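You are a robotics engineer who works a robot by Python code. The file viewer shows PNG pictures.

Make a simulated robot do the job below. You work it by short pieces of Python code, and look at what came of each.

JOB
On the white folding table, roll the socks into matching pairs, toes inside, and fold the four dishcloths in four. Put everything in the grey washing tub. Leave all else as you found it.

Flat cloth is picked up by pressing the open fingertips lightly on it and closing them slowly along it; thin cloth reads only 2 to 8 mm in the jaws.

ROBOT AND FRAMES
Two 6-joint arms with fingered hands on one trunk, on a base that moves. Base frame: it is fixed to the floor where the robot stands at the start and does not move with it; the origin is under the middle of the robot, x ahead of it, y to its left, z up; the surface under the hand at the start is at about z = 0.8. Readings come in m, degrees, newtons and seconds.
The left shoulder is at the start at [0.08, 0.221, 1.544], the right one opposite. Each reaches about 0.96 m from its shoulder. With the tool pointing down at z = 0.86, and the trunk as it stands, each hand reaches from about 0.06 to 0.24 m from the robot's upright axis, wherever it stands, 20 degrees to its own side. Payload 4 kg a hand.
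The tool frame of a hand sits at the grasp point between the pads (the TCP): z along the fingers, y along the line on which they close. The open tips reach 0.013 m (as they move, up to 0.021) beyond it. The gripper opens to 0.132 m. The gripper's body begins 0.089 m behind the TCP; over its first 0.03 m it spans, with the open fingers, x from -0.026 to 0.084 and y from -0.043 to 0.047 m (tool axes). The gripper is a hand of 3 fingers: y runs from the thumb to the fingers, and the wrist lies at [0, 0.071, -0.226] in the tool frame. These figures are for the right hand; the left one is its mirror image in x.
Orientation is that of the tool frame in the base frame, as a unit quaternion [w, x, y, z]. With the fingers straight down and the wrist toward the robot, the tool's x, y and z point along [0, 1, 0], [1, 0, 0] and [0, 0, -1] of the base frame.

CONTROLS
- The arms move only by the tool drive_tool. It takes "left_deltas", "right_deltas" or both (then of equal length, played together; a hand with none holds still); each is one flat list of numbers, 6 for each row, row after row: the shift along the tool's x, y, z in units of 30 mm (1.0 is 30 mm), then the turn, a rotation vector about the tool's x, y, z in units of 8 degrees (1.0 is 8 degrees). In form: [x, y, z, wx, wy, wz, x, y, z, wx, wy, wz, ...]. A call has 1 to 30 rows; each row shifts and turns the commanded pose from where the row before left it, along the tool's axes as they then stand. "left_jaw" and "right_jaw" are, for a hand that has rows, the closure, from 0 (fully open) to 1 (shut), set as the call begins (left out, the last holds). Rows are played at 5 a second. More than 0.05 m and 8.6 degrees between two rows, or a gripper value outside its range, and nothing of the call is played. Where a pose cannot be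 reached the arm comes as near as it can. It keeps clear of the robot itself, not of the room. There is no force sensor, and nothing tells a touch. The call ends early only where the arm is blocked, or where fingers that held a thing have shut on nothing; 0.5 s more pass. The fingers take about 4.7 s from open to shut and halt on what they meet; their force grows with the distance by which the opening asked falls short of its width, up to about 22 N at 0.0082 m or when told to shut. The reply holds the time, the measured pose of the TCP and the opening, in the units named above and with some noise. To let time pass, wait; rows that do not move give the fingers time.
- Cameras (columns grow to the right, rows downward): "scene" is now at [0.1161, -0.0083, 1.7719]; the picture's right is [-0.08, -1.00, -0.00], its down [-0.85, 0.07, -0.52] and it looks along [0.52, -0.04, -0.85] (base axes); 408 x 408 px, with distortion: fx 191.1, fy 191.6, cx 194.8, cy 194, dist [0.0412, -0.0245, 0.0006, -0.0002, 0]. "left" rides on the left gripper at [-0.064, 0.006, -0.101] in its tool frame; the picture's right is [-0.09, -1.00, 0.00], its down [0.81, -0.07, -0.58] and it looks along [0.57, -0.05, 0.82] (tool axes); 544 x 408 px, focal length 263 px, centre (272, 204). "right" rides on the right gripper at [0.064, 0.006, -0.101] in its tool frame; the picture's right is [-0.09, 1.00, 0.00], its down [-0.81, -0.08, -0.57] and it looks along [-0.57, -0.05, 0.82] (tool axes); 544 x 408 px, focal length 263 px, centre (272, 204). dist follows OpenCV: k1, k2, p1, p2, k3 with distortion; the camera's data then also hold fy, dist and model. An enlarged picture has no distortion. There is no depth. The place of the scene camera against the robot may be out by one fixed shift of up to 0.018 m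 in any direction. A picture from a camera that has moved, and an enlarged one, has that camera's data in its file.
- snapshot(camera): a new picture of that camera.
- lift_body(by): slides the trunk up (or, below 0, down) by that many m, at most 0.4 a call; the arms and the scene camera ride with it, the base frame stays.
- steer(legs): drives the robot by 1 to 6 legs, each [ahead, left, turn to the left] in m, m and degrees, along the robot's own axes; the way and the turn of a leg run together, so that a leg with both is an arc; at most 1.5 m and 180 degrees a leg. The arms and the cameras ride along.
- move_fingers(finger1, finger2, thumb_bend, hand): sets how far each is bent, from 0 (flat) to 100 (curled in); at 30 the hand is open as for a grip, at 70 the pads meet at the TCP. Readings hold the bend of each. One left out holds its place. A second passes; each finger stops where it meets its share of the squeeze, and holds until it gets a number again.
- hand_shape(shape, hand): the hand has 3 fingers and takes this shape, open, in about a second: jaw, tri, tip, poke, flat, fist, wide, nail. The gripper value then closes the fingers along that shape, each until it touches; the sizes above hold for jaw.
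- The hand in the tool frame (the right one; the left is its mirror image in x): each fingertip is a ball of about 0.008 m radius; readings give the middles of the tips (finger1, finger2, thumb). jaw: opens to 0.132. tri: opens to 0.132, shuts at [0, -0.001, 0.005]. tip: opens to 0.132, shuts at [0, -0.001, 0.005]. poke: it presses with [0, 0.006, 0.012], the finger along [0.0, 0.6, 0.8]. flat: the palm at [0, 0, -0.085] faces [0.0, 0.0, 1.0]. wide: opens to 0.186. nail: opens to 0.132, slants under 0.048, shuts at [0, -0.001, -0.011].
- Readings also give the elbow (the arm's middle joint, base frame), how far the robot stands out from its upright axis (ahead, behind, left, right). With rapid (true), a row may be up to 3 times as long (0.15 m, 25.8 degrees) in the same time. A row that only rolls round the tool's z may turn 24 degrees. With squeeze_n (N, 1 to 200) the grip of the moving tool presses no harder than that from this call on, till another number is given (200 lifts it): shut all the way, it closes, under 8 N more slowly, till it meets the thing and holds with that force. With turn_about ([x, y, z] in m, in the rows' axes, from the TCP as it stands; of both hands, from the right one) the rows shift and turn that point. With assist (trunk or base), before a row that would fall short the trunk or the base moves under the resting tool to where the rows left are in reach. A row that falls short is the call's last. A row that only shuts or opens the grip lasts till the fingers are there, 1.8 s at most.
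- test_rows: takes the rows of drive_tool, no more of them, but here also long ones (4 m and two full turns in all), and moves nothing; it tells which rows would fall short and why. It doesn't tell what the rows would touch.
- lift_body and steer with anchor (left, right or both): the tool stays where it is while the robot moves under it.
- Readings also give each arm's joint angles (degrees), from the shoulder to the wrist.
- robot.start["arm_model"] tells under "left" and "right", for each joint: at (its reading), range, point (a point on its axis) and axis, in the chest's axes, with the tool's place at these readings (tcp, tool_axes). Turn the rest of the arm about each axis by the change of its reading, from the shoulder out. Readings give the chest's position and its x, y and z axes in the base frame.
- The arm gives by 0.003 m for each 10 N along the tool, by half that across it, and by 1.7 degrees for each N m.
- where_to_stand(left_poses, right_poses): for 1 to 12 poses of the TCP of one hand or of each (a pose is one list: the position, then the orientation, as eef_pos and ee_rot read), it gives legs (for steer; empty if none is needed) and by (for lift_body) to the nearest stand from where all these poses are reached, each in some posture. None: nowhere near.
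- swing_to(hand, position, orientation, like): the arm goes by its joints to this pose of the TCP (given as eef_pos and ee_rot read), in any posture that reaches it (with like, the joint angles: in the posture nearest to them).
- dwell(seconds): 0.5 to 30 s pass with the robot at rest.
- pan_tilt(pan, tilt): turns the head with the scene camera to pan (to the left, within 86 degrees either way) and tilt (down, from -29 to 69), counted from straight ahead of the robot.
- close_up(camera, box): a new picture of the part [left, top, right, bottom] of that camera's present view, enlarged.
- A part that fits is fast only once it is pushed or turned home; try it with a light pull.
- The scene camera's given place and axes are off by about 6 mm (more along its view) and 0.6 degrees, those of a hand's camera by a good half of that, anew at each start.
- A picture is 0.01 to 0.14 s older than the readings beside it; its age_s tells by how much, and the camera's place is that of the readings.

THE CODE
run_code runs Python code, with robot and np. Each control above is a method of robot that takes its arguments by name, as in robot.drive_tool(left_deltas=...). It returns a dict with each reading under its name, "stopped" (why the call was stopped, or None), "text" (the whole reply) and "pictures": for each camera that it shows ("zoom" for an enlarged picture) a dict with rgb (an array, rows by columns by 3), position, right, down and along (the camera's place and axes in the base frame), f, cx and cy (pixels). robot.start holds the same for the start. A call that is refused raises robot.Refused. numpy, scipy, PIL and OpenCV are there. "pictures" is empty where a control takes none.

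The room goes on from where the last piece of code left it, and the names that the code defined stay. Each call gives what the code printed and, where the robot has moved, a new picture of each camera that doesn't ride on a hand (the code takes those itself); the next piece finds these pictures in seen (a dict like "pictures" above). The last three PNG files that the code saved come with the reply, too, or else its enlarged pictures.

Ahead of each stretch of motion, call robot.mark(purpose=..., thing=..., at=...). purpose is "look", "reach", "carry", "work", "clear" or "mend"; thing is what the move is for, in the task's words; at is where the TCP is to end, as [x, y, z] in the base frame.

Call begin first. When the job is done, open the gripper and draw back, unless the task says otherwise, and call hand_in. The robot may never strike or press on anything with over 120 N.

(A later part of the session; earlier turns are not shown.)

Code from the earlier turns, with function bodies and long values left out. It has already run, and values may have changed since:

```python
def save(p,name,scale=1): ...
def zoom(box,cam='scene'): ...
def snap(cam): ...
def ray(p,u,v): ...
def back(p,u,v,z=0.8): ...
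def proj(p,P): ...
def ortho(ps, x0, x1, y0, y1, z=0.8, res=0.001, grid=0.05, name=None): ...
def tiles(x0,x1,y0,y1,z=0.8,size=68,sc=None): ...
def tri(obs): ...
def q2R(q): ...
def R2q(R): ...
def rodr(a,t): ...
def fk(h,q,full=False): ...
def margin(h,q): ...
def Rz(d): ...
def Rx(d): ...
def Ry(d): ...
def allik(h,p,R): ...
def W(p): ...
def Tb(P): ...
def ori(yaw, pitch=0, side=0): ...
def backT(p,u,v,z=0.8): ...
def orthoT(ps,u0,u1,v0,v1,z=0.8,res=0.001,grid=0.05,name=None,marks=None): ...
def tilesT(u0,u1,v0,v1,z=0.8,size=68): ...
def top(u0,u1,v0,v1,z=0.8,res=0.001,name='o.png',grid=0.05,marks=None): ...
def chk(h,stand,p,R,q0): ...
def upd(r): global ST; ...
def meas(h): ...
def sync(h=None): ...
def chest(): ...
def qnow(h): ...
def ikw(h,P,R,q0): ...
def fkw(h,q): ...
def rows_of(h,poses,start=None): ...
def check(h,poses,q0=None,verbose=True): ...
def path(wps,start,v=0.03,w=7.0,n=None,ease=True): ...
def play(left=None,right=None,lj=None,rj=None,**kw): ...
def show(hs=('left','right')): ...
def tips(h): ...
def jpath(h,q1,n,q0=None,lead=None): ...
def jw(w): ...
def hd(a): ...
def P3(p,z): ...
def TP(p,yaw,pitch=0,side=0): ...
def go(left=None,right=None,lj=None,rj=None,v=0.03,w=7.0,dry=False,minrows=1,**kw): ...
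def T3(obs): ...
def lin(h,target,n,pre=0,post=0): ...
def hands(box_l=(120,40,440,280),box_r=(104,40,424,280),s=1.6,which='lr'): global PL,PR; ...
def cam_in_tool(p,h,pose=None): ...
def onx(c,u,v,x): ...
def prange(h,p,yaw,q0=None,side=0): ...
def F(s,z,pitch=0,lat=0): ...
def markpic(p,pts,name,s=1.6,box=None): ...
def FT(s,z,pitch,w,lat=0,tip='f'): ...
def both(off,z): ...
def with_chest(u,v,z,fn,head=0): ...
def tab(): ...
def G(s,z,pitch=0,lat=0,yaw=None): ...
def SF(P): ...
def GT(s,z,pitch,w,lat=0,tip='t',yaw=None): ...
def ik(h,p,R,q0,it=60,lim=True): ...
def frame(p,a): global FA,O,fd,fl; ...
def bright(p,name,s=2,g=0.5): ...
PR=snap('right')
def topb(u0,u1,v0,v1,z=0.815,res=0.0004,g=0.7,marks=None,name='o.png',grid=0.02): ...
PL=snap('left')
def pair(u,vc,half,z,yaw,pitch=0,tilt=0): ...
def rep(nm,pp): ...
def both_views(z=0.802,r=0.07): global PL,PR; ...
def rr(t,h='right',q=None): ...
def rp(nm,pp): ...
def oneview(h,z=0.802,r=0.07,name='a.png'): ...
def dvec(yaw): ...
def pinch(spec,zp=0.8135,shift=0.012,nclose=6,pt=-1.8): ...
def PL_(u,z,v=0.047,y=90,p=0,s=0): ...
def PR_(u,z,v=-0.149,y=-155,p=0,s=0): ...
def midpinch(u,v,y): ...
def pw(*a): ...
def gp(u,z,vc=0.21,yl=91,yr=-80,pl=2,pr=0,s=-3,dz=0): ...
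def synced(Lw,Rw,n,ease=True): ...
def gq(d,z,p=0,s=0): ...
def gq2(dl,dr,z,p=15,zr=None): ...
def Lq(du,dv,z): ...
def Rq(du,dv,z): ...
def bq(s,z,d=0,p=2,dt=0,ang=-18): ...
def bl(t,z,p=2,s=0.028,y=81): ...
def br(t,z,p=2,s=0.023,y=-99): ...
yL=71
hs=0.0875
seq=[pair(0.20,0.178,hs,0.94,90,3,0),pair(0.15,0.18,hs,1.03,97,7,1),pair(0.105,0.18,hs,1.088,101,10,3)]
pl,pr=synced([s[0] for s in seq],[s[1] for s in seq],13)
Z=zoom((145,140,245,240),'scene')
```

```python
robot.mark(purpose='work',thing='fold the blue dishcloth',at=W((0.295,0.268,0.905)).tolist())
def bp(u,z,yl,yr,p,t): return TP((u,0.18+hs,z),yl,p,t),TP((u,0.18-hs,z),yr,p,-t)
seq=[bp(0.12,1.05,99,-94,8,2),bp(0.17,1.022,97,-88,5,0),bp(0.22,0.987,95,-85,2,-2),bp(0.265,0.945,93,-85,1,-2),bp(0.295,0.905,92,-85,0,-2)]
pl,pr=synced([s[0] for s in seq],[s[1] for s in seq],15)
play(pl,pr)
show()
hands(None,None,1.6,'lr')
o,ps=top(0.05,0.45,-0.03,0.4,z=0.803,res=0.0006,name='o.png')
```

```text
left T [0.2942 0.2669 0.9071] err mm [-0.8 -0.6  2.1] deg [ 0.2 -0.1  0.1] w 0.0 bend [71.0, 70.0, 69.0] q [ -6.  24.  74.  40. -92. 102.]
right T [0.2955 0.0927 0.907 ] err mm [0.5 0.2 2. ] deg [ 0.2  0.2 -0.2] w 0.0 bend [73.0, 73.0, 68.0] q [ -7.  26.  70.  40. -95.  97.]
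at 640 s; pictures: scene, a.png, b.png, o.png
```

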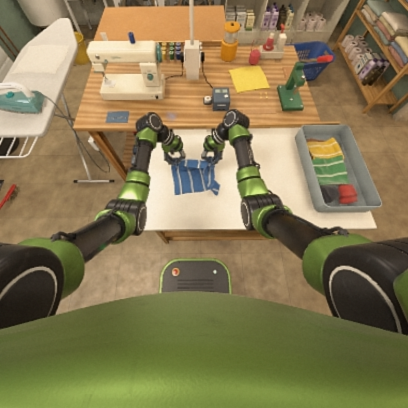

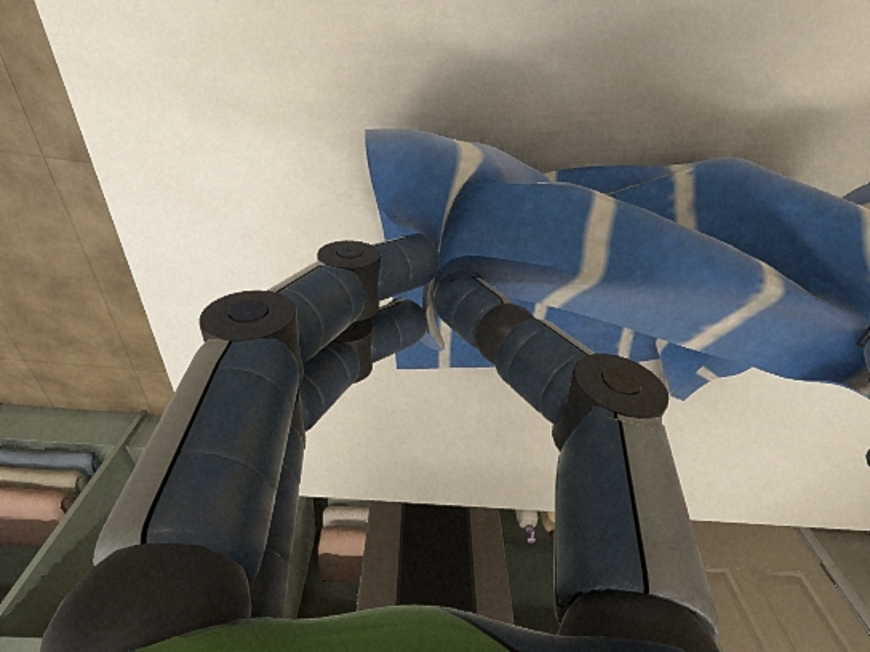

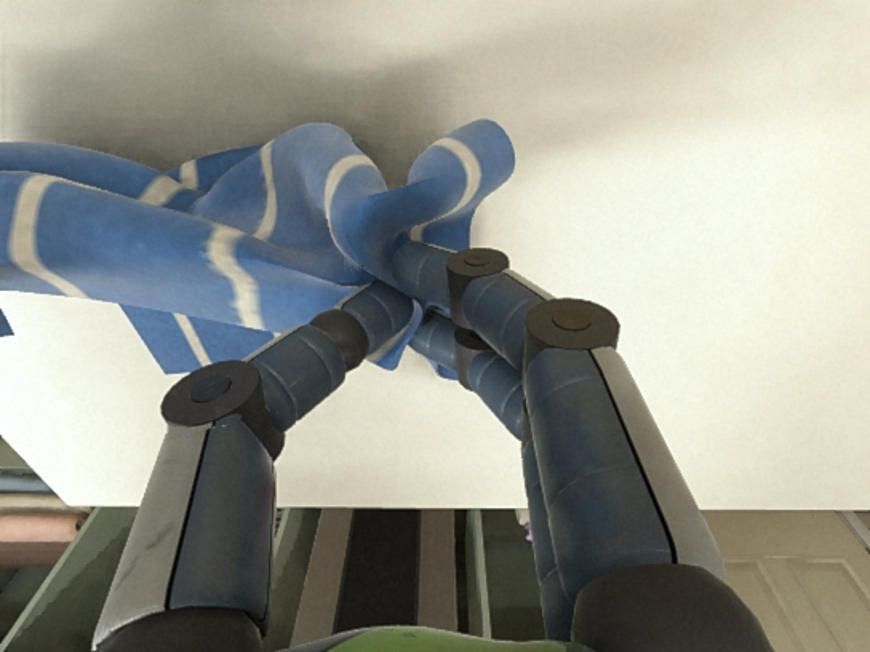

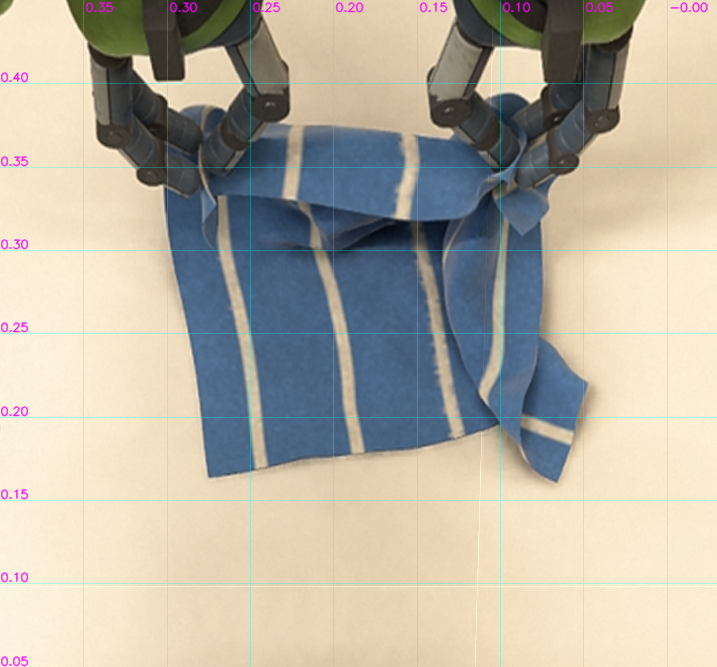

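```python
robot.mark(purpose='mend',thing='blue dishcloth',at=W((0.11,0.2175,1.082)).tolist())
def bp(u,vc,z,yl,yr,p,t,dz=0): return TP((u,vc+hs,z),yl,p,t),TP((u,vc-hs,z+dz),yr,p,-t)
seq=[bp(0.25,0.17,0.965,94,-88,3,0),bp(0.18,0.15,1.03,97,-94,8,2),bp(0.11,0.13,1.082,100,-99,13,5)]
pl,pr=synced([s[0] for s in seq],[s[1] for s in seq],12)
check('left',pl);check('right',pr)
play(pl,pr); robot.dwell(seconds=0.6)
show()
hands(None,None,1.6,'lr')
Z=zoom((160,140,260,240),'scene'); save(Z,'o.png',1.8)
```

```text
left rows 12 min margin 13 max joint step 7 bad [] end q [-12.   0. 134.  46. -99. 133.]
right rows 12 min margin 6 max joint step 7 bad [] end q [   5.   -0.  134.   57. -109.  125.]
left T [0.1096 0.2175 1.0836] err mm [-0.4  0.   1.6] deg [-0.1 -0.3  0.1] w 0.0 bend [71.0, 70.0, 69.0] q [-12.   0. 134.  46. -99. 134.]
right T [0.1105 0.0424 1.0833] err mm [ 0.5 -0.1  1.3] deg [-0.2 -0.  -0.1] w 0.0 bend [73.0, 73.0, 68.0] q [   5.   -0.  135.   57. -110.  125.]
at 645 s; pictures: scene, a.png, b.png, o.png
```

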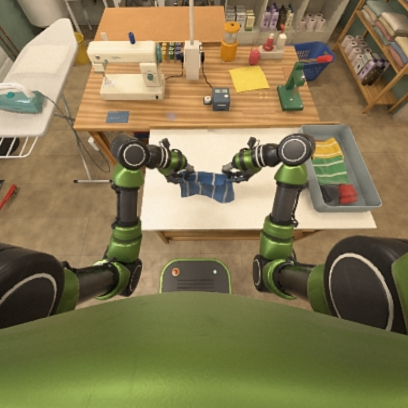

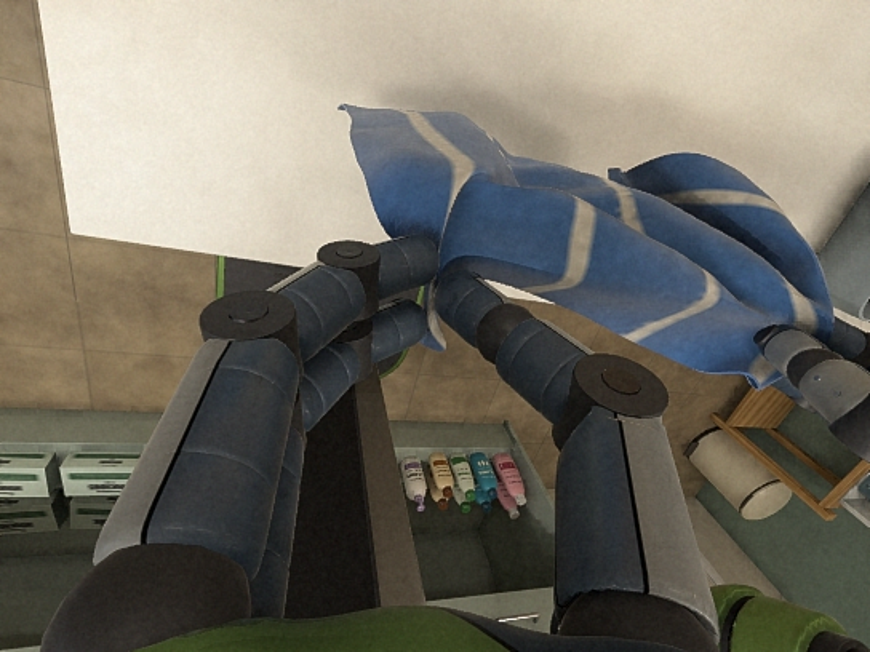

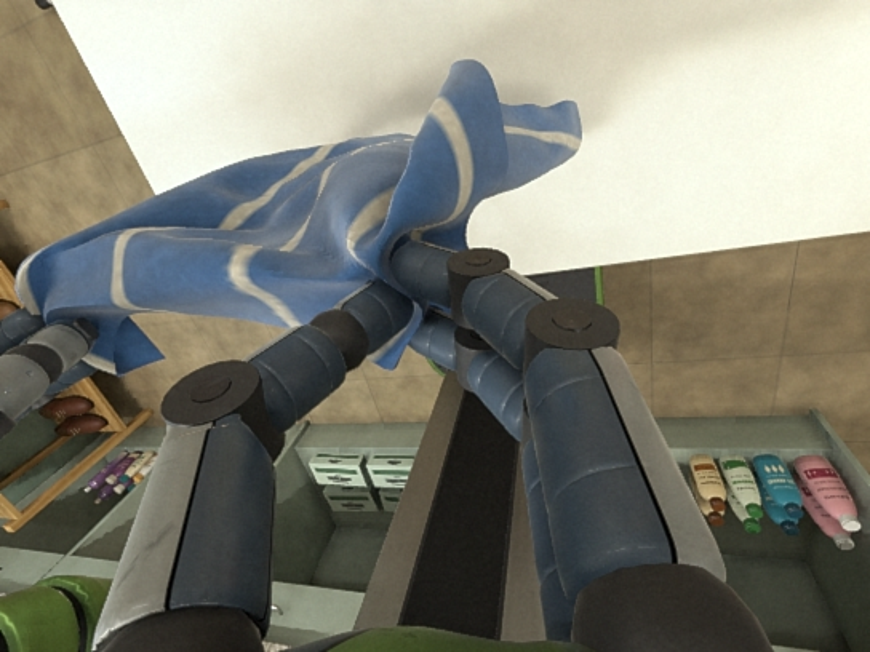

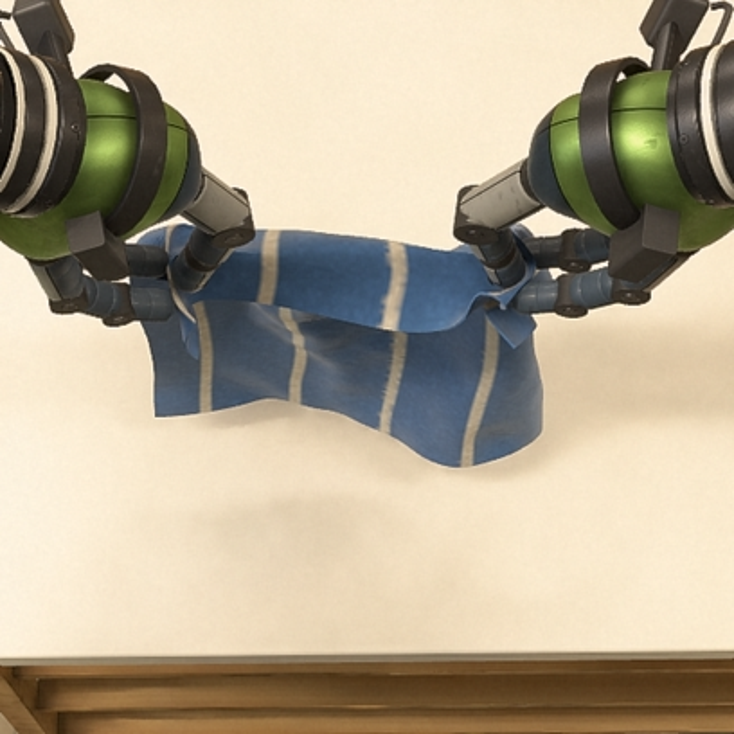

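```python
for b in [(575,102),(470,60),(580,135),(505,103)]:
    print(b,T3([(PL,610/1.6,168/1.6),(PR,b[0]/1.6,b[1]/1.6)]),T3([(PL,690/1.6,153/1.6),(PR,b[0]/1.6,b[1]/1.6)]))
print(T3([(PL,340/1.6,105/1.6),(Z,155/1.8,416/1.8)]))
for z in (0.81,0.83,0.85): print(z,backT(Z,465/1.8,466/1.8,z),backT(Z,542/1.8,425/1.8,z),backT(PR,575/1.6,102/1.6,z),backT(PL,610/1.6,168/1.6,z))
save(zoom((240,20,400,180),'right'),'b.png',1.5); save(zoom((350,70,544,230),'left'),'a.png',1.5)
```

```text
(575, 102) (array([ 0.1447, -0.0082,  0.8213]), array([8., 8.])) (array([ 0.1605, -0.0026,  0.9132]), array([18., 18.]))
(470, 60) (array([0.1655, 0.0498, 0.9017]), array([11.5, 11.5])) (array([0.1745, 0.0407, 0.9551]), array([0.6, 0.6]))
(580, 135) (array([ 0.1338, -0.0069,  0.8285]), array([19.4, 19.4])) (array([ 0.1523, -0.0004,  0.921 ]), array([26.3, 26.3]))
(505, 103) (array([0.1518, 0.0352, 0.8798]), array([1.9, 1.9])) (array([0.1641, 0.0299, 0.9452]), array([11.9, 11.9]))
(array([0.1427, 0.2411, 0.8335]), array([0.7, 0.7]))
0.81 [0.1171 0.0403 0.81  ] [ 0.1461 -0.0123  0.81  ] [ 0.1359 -0.0092  0.81  ] [ 0.1524 -0.0154  0.81  ]
0.83 [0.1094 0.0435 0.83  ] [ 0.1377 -0.0079  0.83  ] [ 0.1372 -0.0084  0.83  ] [ 0.1528 -0.0009  0.83  ]
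0.85 [0.1017 0.0466 0.85  ] [ 0.1293 -0.0035  0.85  ] [ 0.1385 -0.0077  0.85  ] [0.1531 0.0136 0.85  ]
at 646 s; pictures: b.png, a.png
```

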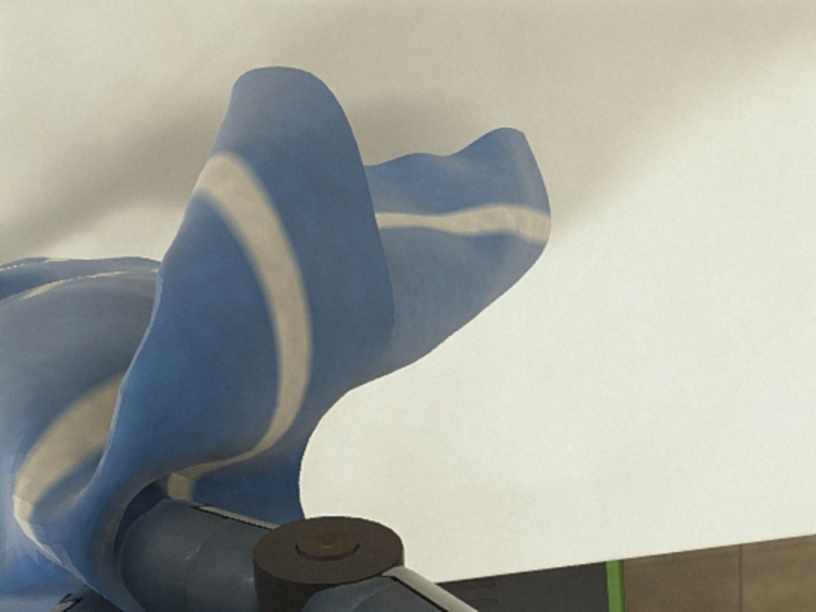

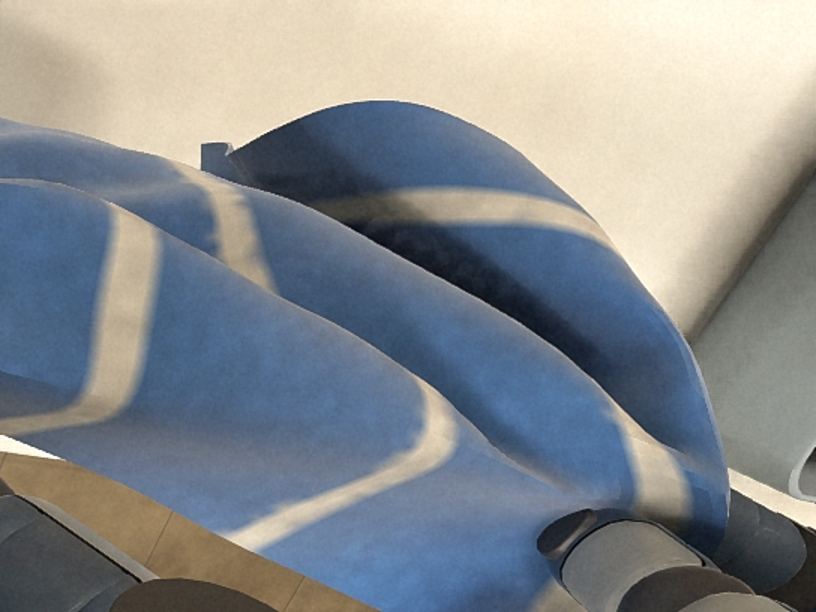

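```python
robot.mark(purpose='work',thing='fold the blue dishcloth',at=W((0.295,0.30,0.905)).tolist())
seq=[bp(0.112,0.135,1.053,99,-100,9,3),bp(0.135,0.17,1.032,97,-101,5,0),bp(0.175,0.20,1.008,95,-101,3,-1),bp(0.215,0.215,0.978,95,-100,1,-2)]
pl,pr=synced([s[0] for s in seq],[s[1] for s in seq],13)
play(pl,pr)
show()
hands(None,None,1.6,'r')
o,ps=top(0.05,0.45,-0.03,0.4,z=0.803,res=0.0006,name='o.png')
```

```text
left T [0.2146 0.3028 0.979 ] err mm [-0.4  0.3  1. ] deg [0.2 0.1 0.4] w 0.0 bend [71.0, 70.0, 69.0] q [  -2.   13.  102.   43. -106.  113.]
right T [0.2152 0.1281 0.9794] err mm [0.2 0.6 1.4] deg [ 0.2  0.2 -0.2] w 0.0 bend [73.0, 73.0, 68.0] q [-12.  14. 101.  39. -96. 124.]
at 650 s; pictures: scene, b.png, o.png
```

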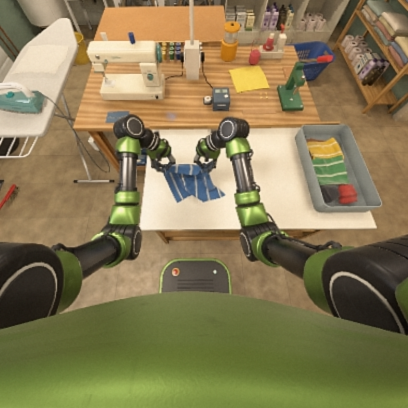

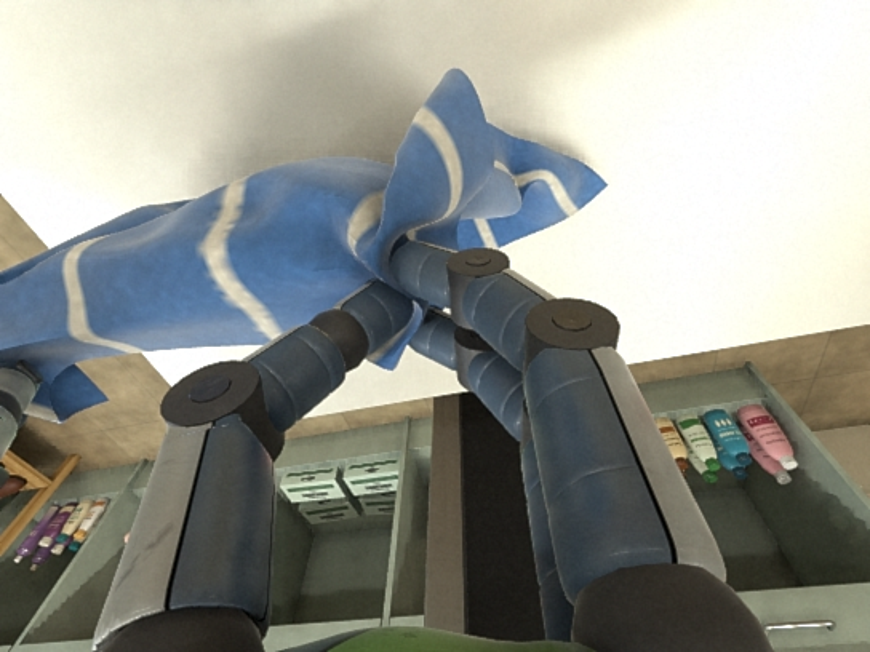

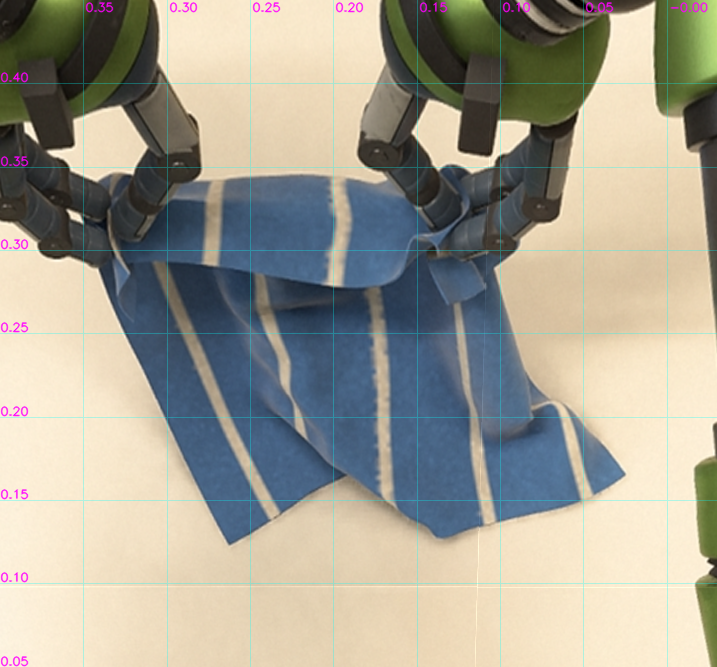

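```python
seq=[bp(0.24,0.175,0.968,95,-100,1,-2),bp(0.27,0.135,0.955,95,-100,1,-2)]
pl,pr=synced([s[0] for s in seq],[s[1] for s in seq],8)
play(pl,pr)
hands(None,None,1.6,'lr')
o,ps=top(0.05,0.45,-0.08,0.35,z=0.803,res=0.0006,name='o.png')
```

```text
at 652 s; pictures: scene, a.png, b.png, o.png
```

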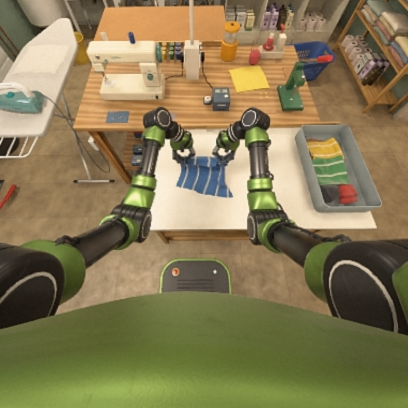

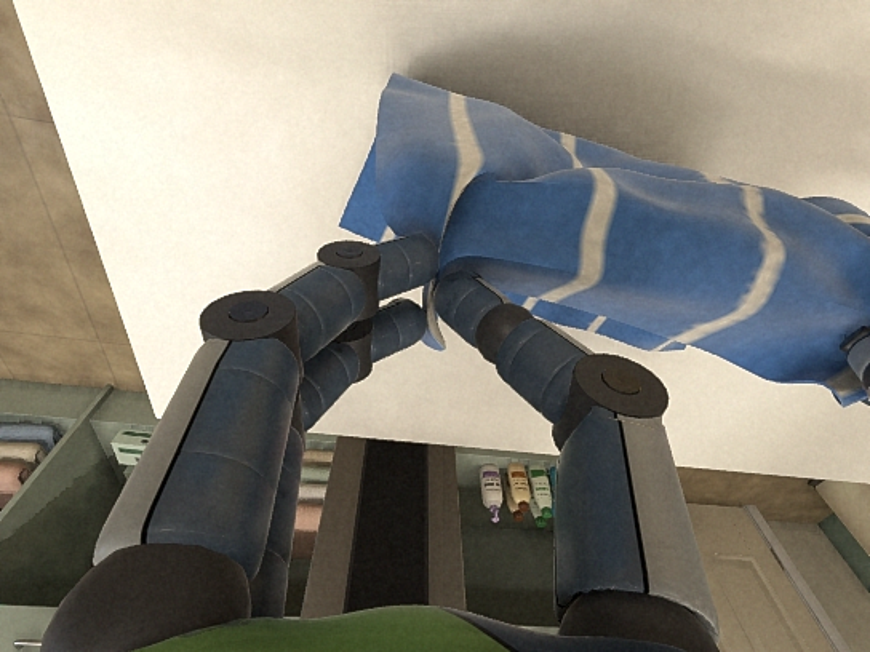

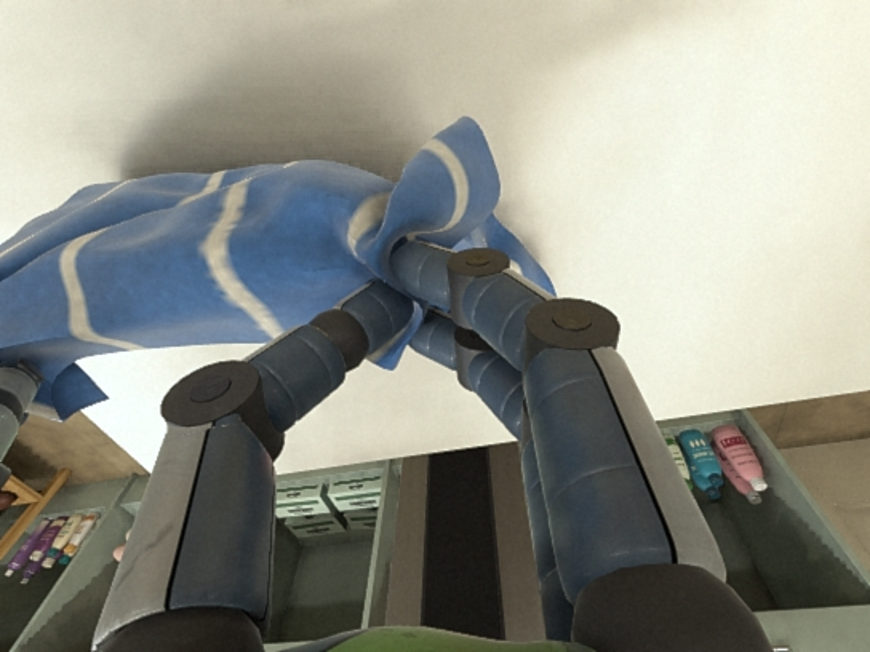

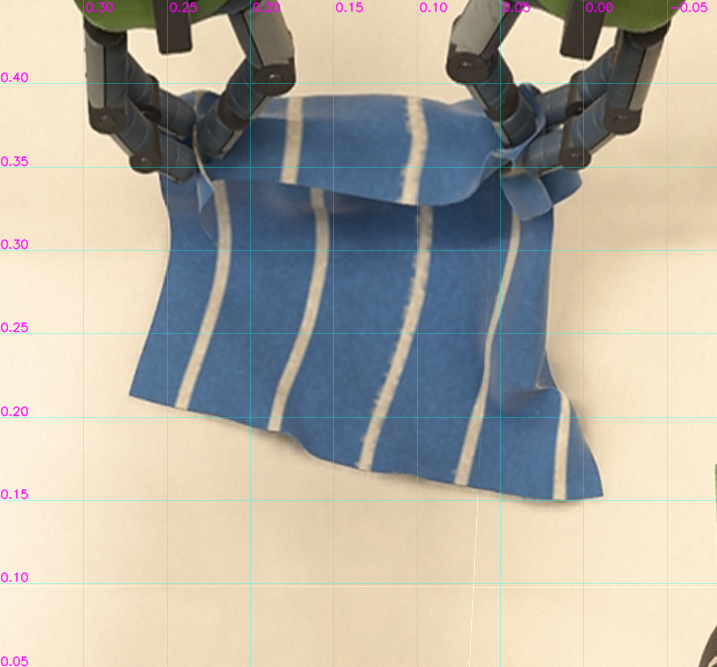

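```python
Lw=[TP((0.305,0.235,0.932),90,0,-2),TP((0.338,0.243,0.905),84,0,-1)]
Rw=[TP((0.286,0.061,0.928),-103,0,2),TP((0.302,0.072,0.897),-106,0,1)]
pl,pr=synced(Lw,Rw,7)
play(pl,pr)
hands(None,None,1.6,'lr')
o,ps=top(0.08,0.48,-0.08,0.35,z=0.803,res=0.0006,name='o.png')
```

```text
at 654 s; pictures: scene, a.png, b.png, o.png
```

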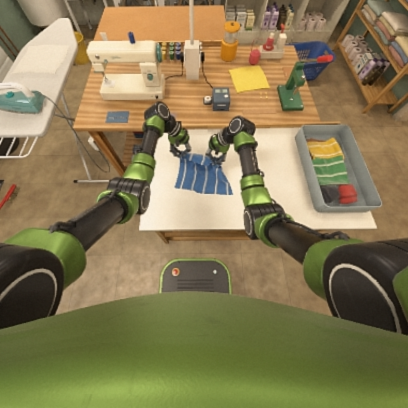

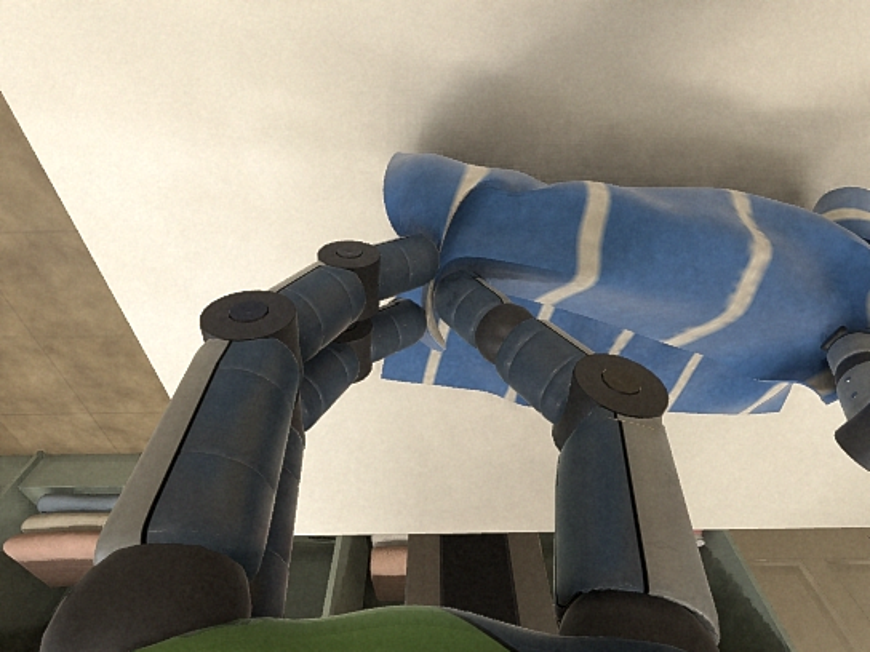

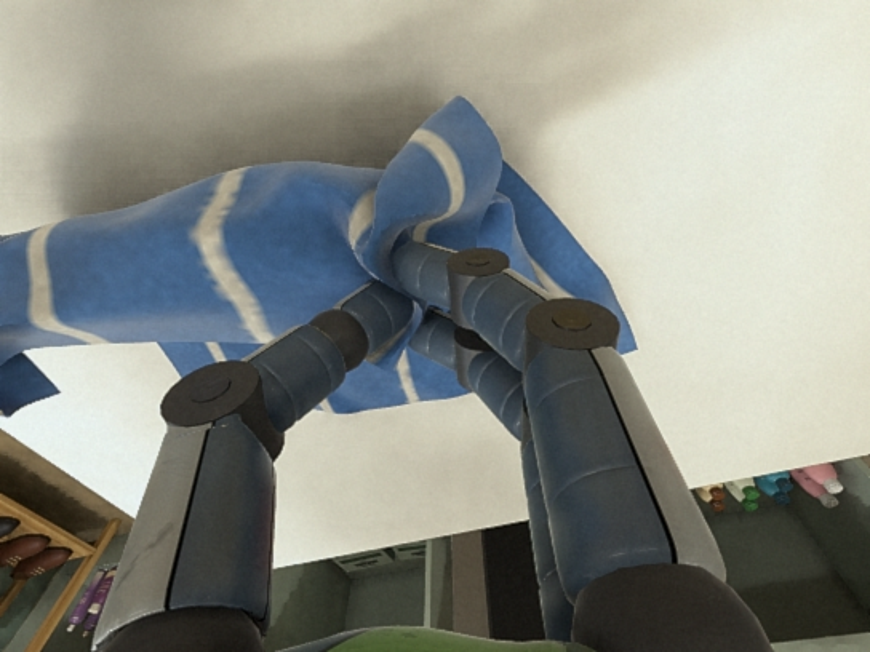

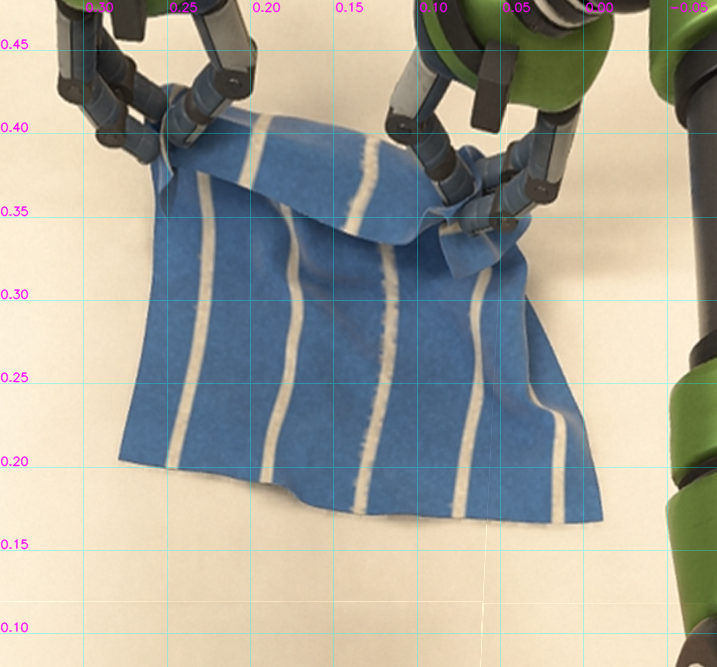

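```python
e1=np.array([0.995,-0.105,0]); nn=np.array([0.105,0.995,0]); LO=np.array([0.197,0.243,0]); RO=np.array([0.169,0.071,0])
def bl(s,z,t=0,p=1,y=84): return TP(LO+s*e1+t*nn+[0,0,z],y,p)
def br(s,z,t=0,p=1,y=-96): return TP(RO+s*e1+t*nn+[0,0,z],y,p)
robot.mark(purpose='work',thing='fold the blue dishcloth',at=bl(0.022,0.846)[0].tolist())
S=[(0.10,0.898),(0.06,0.883),(0.032,0.862),(0.024,0.847)]
pl,pr=synced([bl(*a) for a in S],[br(*a) for a in S],10)
play(pl,pr); show()
hands(None,None,1.6,'lr')
o,ps=top(0.12,0.42,-0.08,0.35,z=0.803,res=0.0005,name='o.png')
```

```text
left T [0.2215 0.2405 0.8484] err mm [0.6 0.1 1.4] deg [ 0.  -0.   0.1] w 0.0 bend [71.0, 70.0, 69.0] q [-10.  14.  79.  41. -89.  95.]
right T [0.1939 0.0684 0.8491] err mm [ 1.1 -0.   2.1] deg [-0.1 -0.   0.1] w 0.0 bend [73.0, 73.0, 68.0] q [ -5.   6.  89.  40. -86. 102.]
at 656 s; pictures: scene, a.png, b.png, o.png
```

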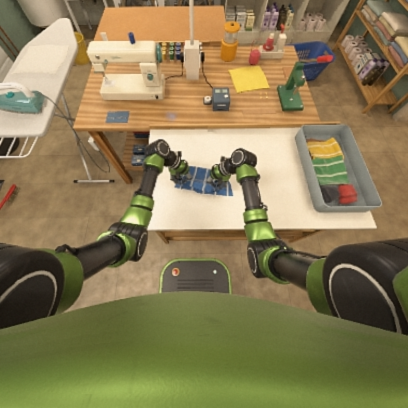

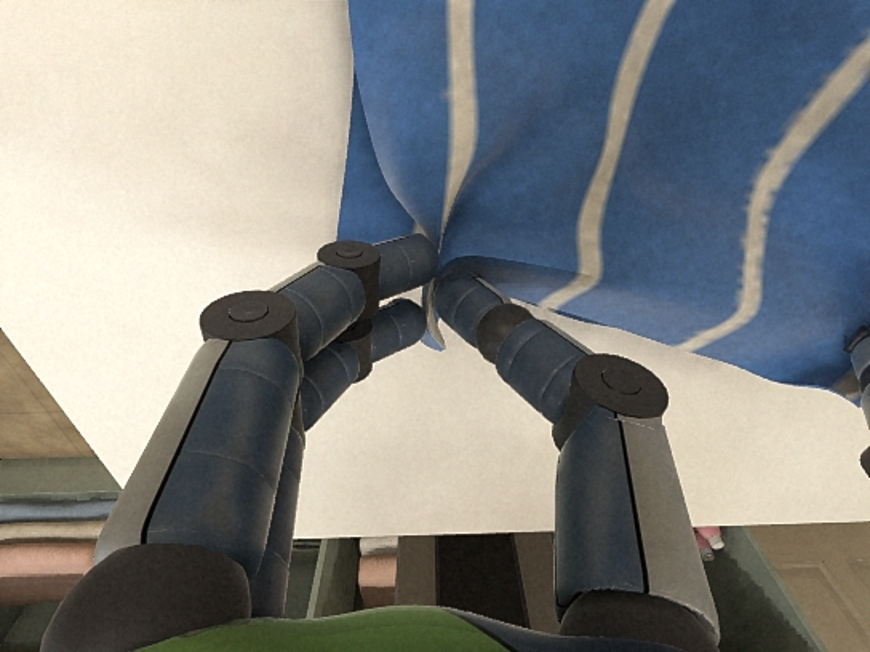

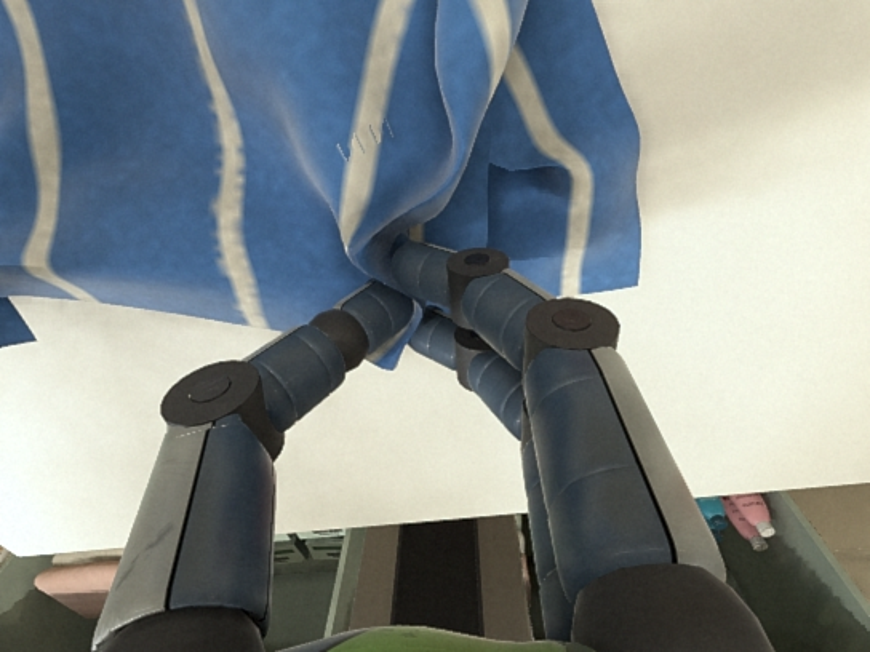

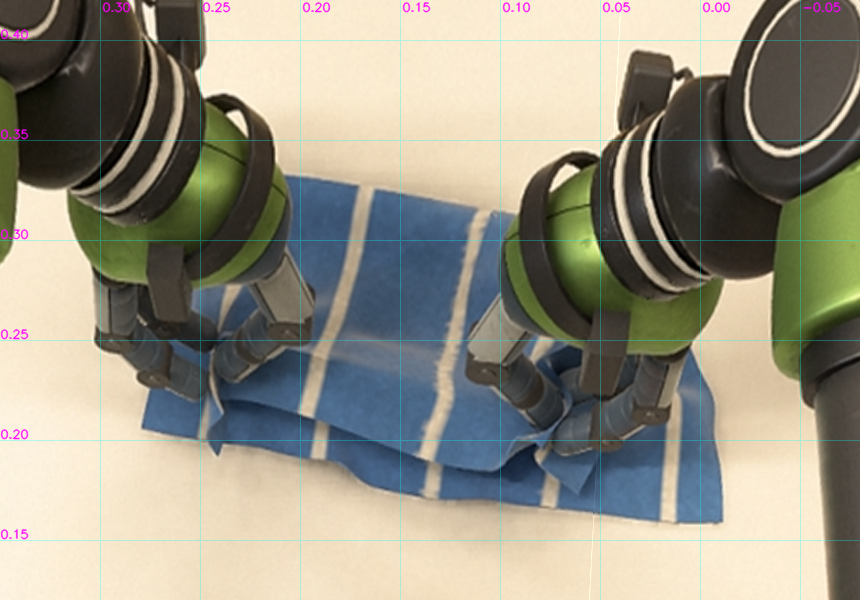

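```python
l=[bl(0.026,0.840),bl(0.028,0.832),bl(0.029,0.825),bl(0.030,0.819),bl(0.030,0.8150,p=0),bl(0.030,0.8142,p=0),bl(0.030,0.8142,p=0)]
r=[br(0.026,0.840,0.002),br(0.028,0.833,0.006,3),br(0.029,0.826,0.009,6),br(0.030,0.820,0.008,10),br(0.030,0.816,0.006,14),br(0.030,0.8125,0.005,16),br(0.030,0.8125,0.005,16)]
play(l,r); show()
upd(robot.move_fingers(finger1=72,finger2=72,thumb_bend=48,hand='right'))
show(('right',)); print(tips('right'))
hands(None,None,1.6,'r')
o,ps=top(0.12,0.42,-0.08,0.35,z=0.803,res=0.0005,name='o.png')
```

```text
left T [0.2274 0.2402 0.8181] err mm [0.5 0.4 3.9] deg [ 0.1 -0.2 -0.1] w 0.0 bend [71.0, 70.0, 69.0] q [-10.  15.  72.  40. -85.  92.]
right T [0.2005 0.0724 0.8172] err mm [ 1.1 -0.4  4.7] deg [ 0.1  0.2 -0.2] w 0.0 bend [73.0, 73.0, 68.0] q [  2.   7.  78.  56. -84.  88.]
right T [0.2001 0.0719 0.8145] err mm [ 0.7 -0.9  2. ] deg [-0.2  0.2 -0. ] w 0.035 bend [72.0, 72.0, 48.0] q [  2.   7.  78.  56. -83.  88.]
[[0.2116 0.0685 0.8115]
 [0.1887 0.07   0.8102]
 [0.2043 0.1159 0.8221]]
at 659 s; pictures: scene, b.png, o.png
```

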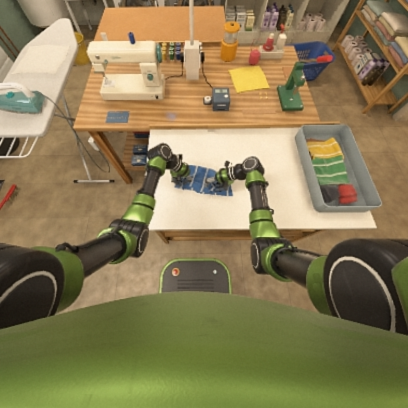

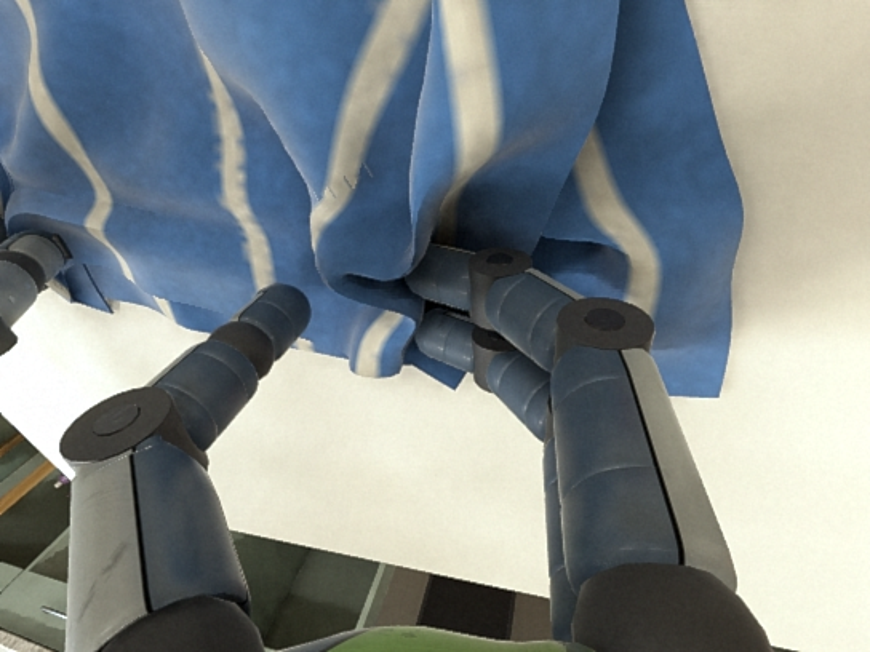

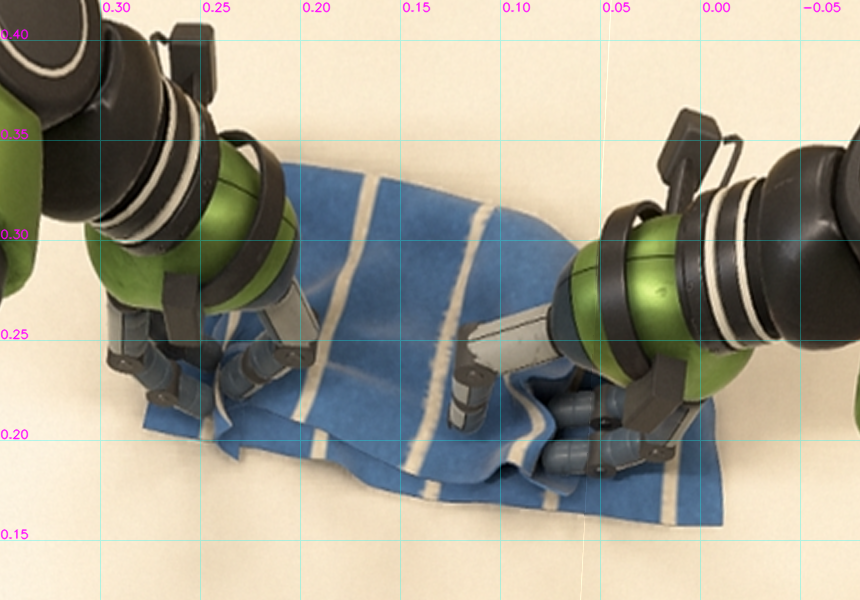

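```python
show()
```

```text
left T [0.2279 0.24   0.8181] err mm [1.1 0.2 3.9] deg [ 0.2 -0.1 -0.1] w 0.0 bend [71.0, 70.0, 69.0] q [-10.  15.  72.  40. -85.  92.]
right T [0.2001 0.0719 0.8145] err mm [ 0.7 -0.9  2. ] deg [-0.2  0.2 -0. ] w 0.035 bend [72.0, 72.0, 48.0] q [  2.   7.  78.  56. -83.  88.]
at 659 s; pictures: none, as the robot has not moved
```

```python
_=top(0.08,0.42,-0.10,0.36,res=0.0006,name='o.png')
hands(None,None,1.6)
```

```text
at 659 s; pictures: o.png, a.png, b.png
```

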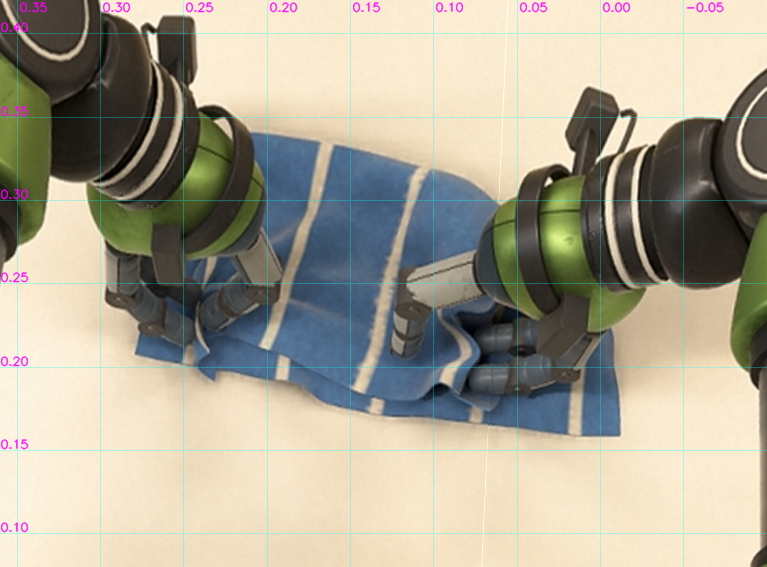

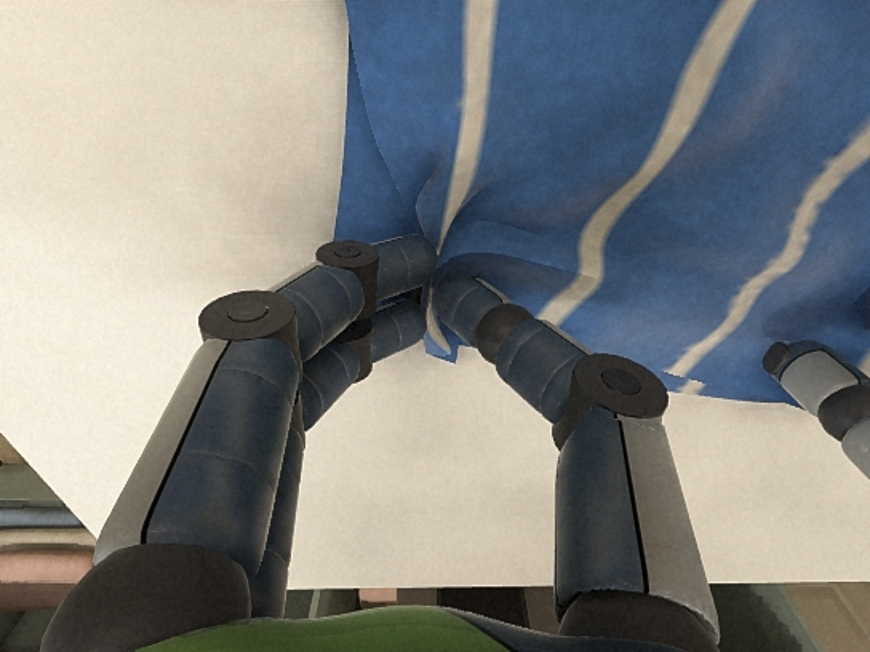

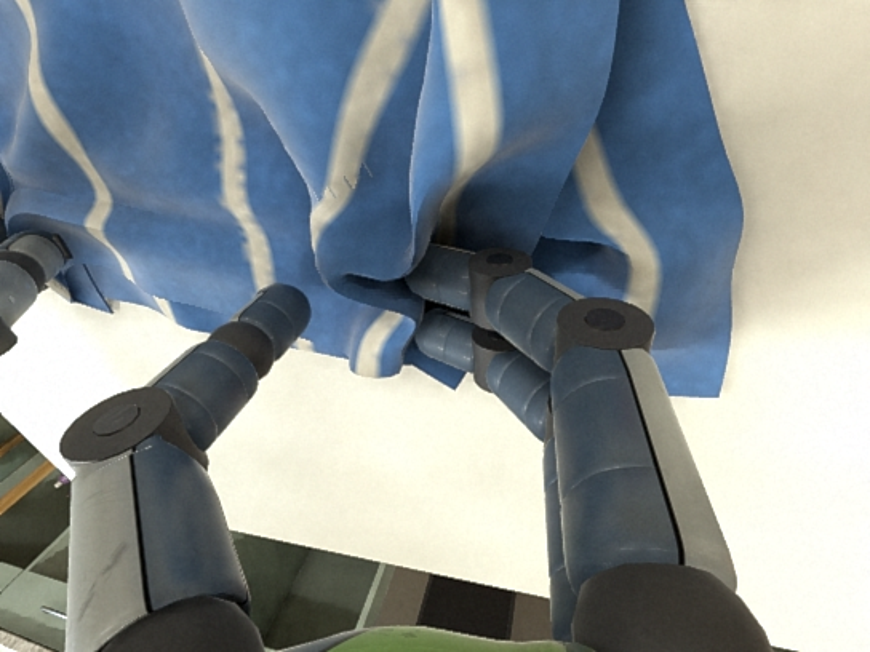

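```python
robot.mark(purpose='work',thing='fold the blue dishcloth',at=br(0.028,0.813,-0.030,16)[0].tolist())
play(None,lin('right',br(0.029,0.813,-0.028,16),6,post=1))
show()
_=top(0.08,0.42,-0.10,0.36,res=0.0006,name='o.png')
hands(None,None,1.6)
```

```text
left T [0.2278 0.24   0.8181] err mm [1.  0.1 3.9] deg [ 0.1 -0.2 -0.1] w 0.0 bend [71.0, 70.0, 69.0] q [-10.  15.  72.  40. -85.  92.]
right T [0.1956 0.0392 0.8144] err mm [ 0.7 -0.8  1.4] deg [-0.1  0.1 -0. ] w 0.0357 bend [72.0, 72.0, 48.0] q [  6.   6.  78.  56. -87.  85.]
at 661 s; pictures: scene, o.png, a.png, b.png
```

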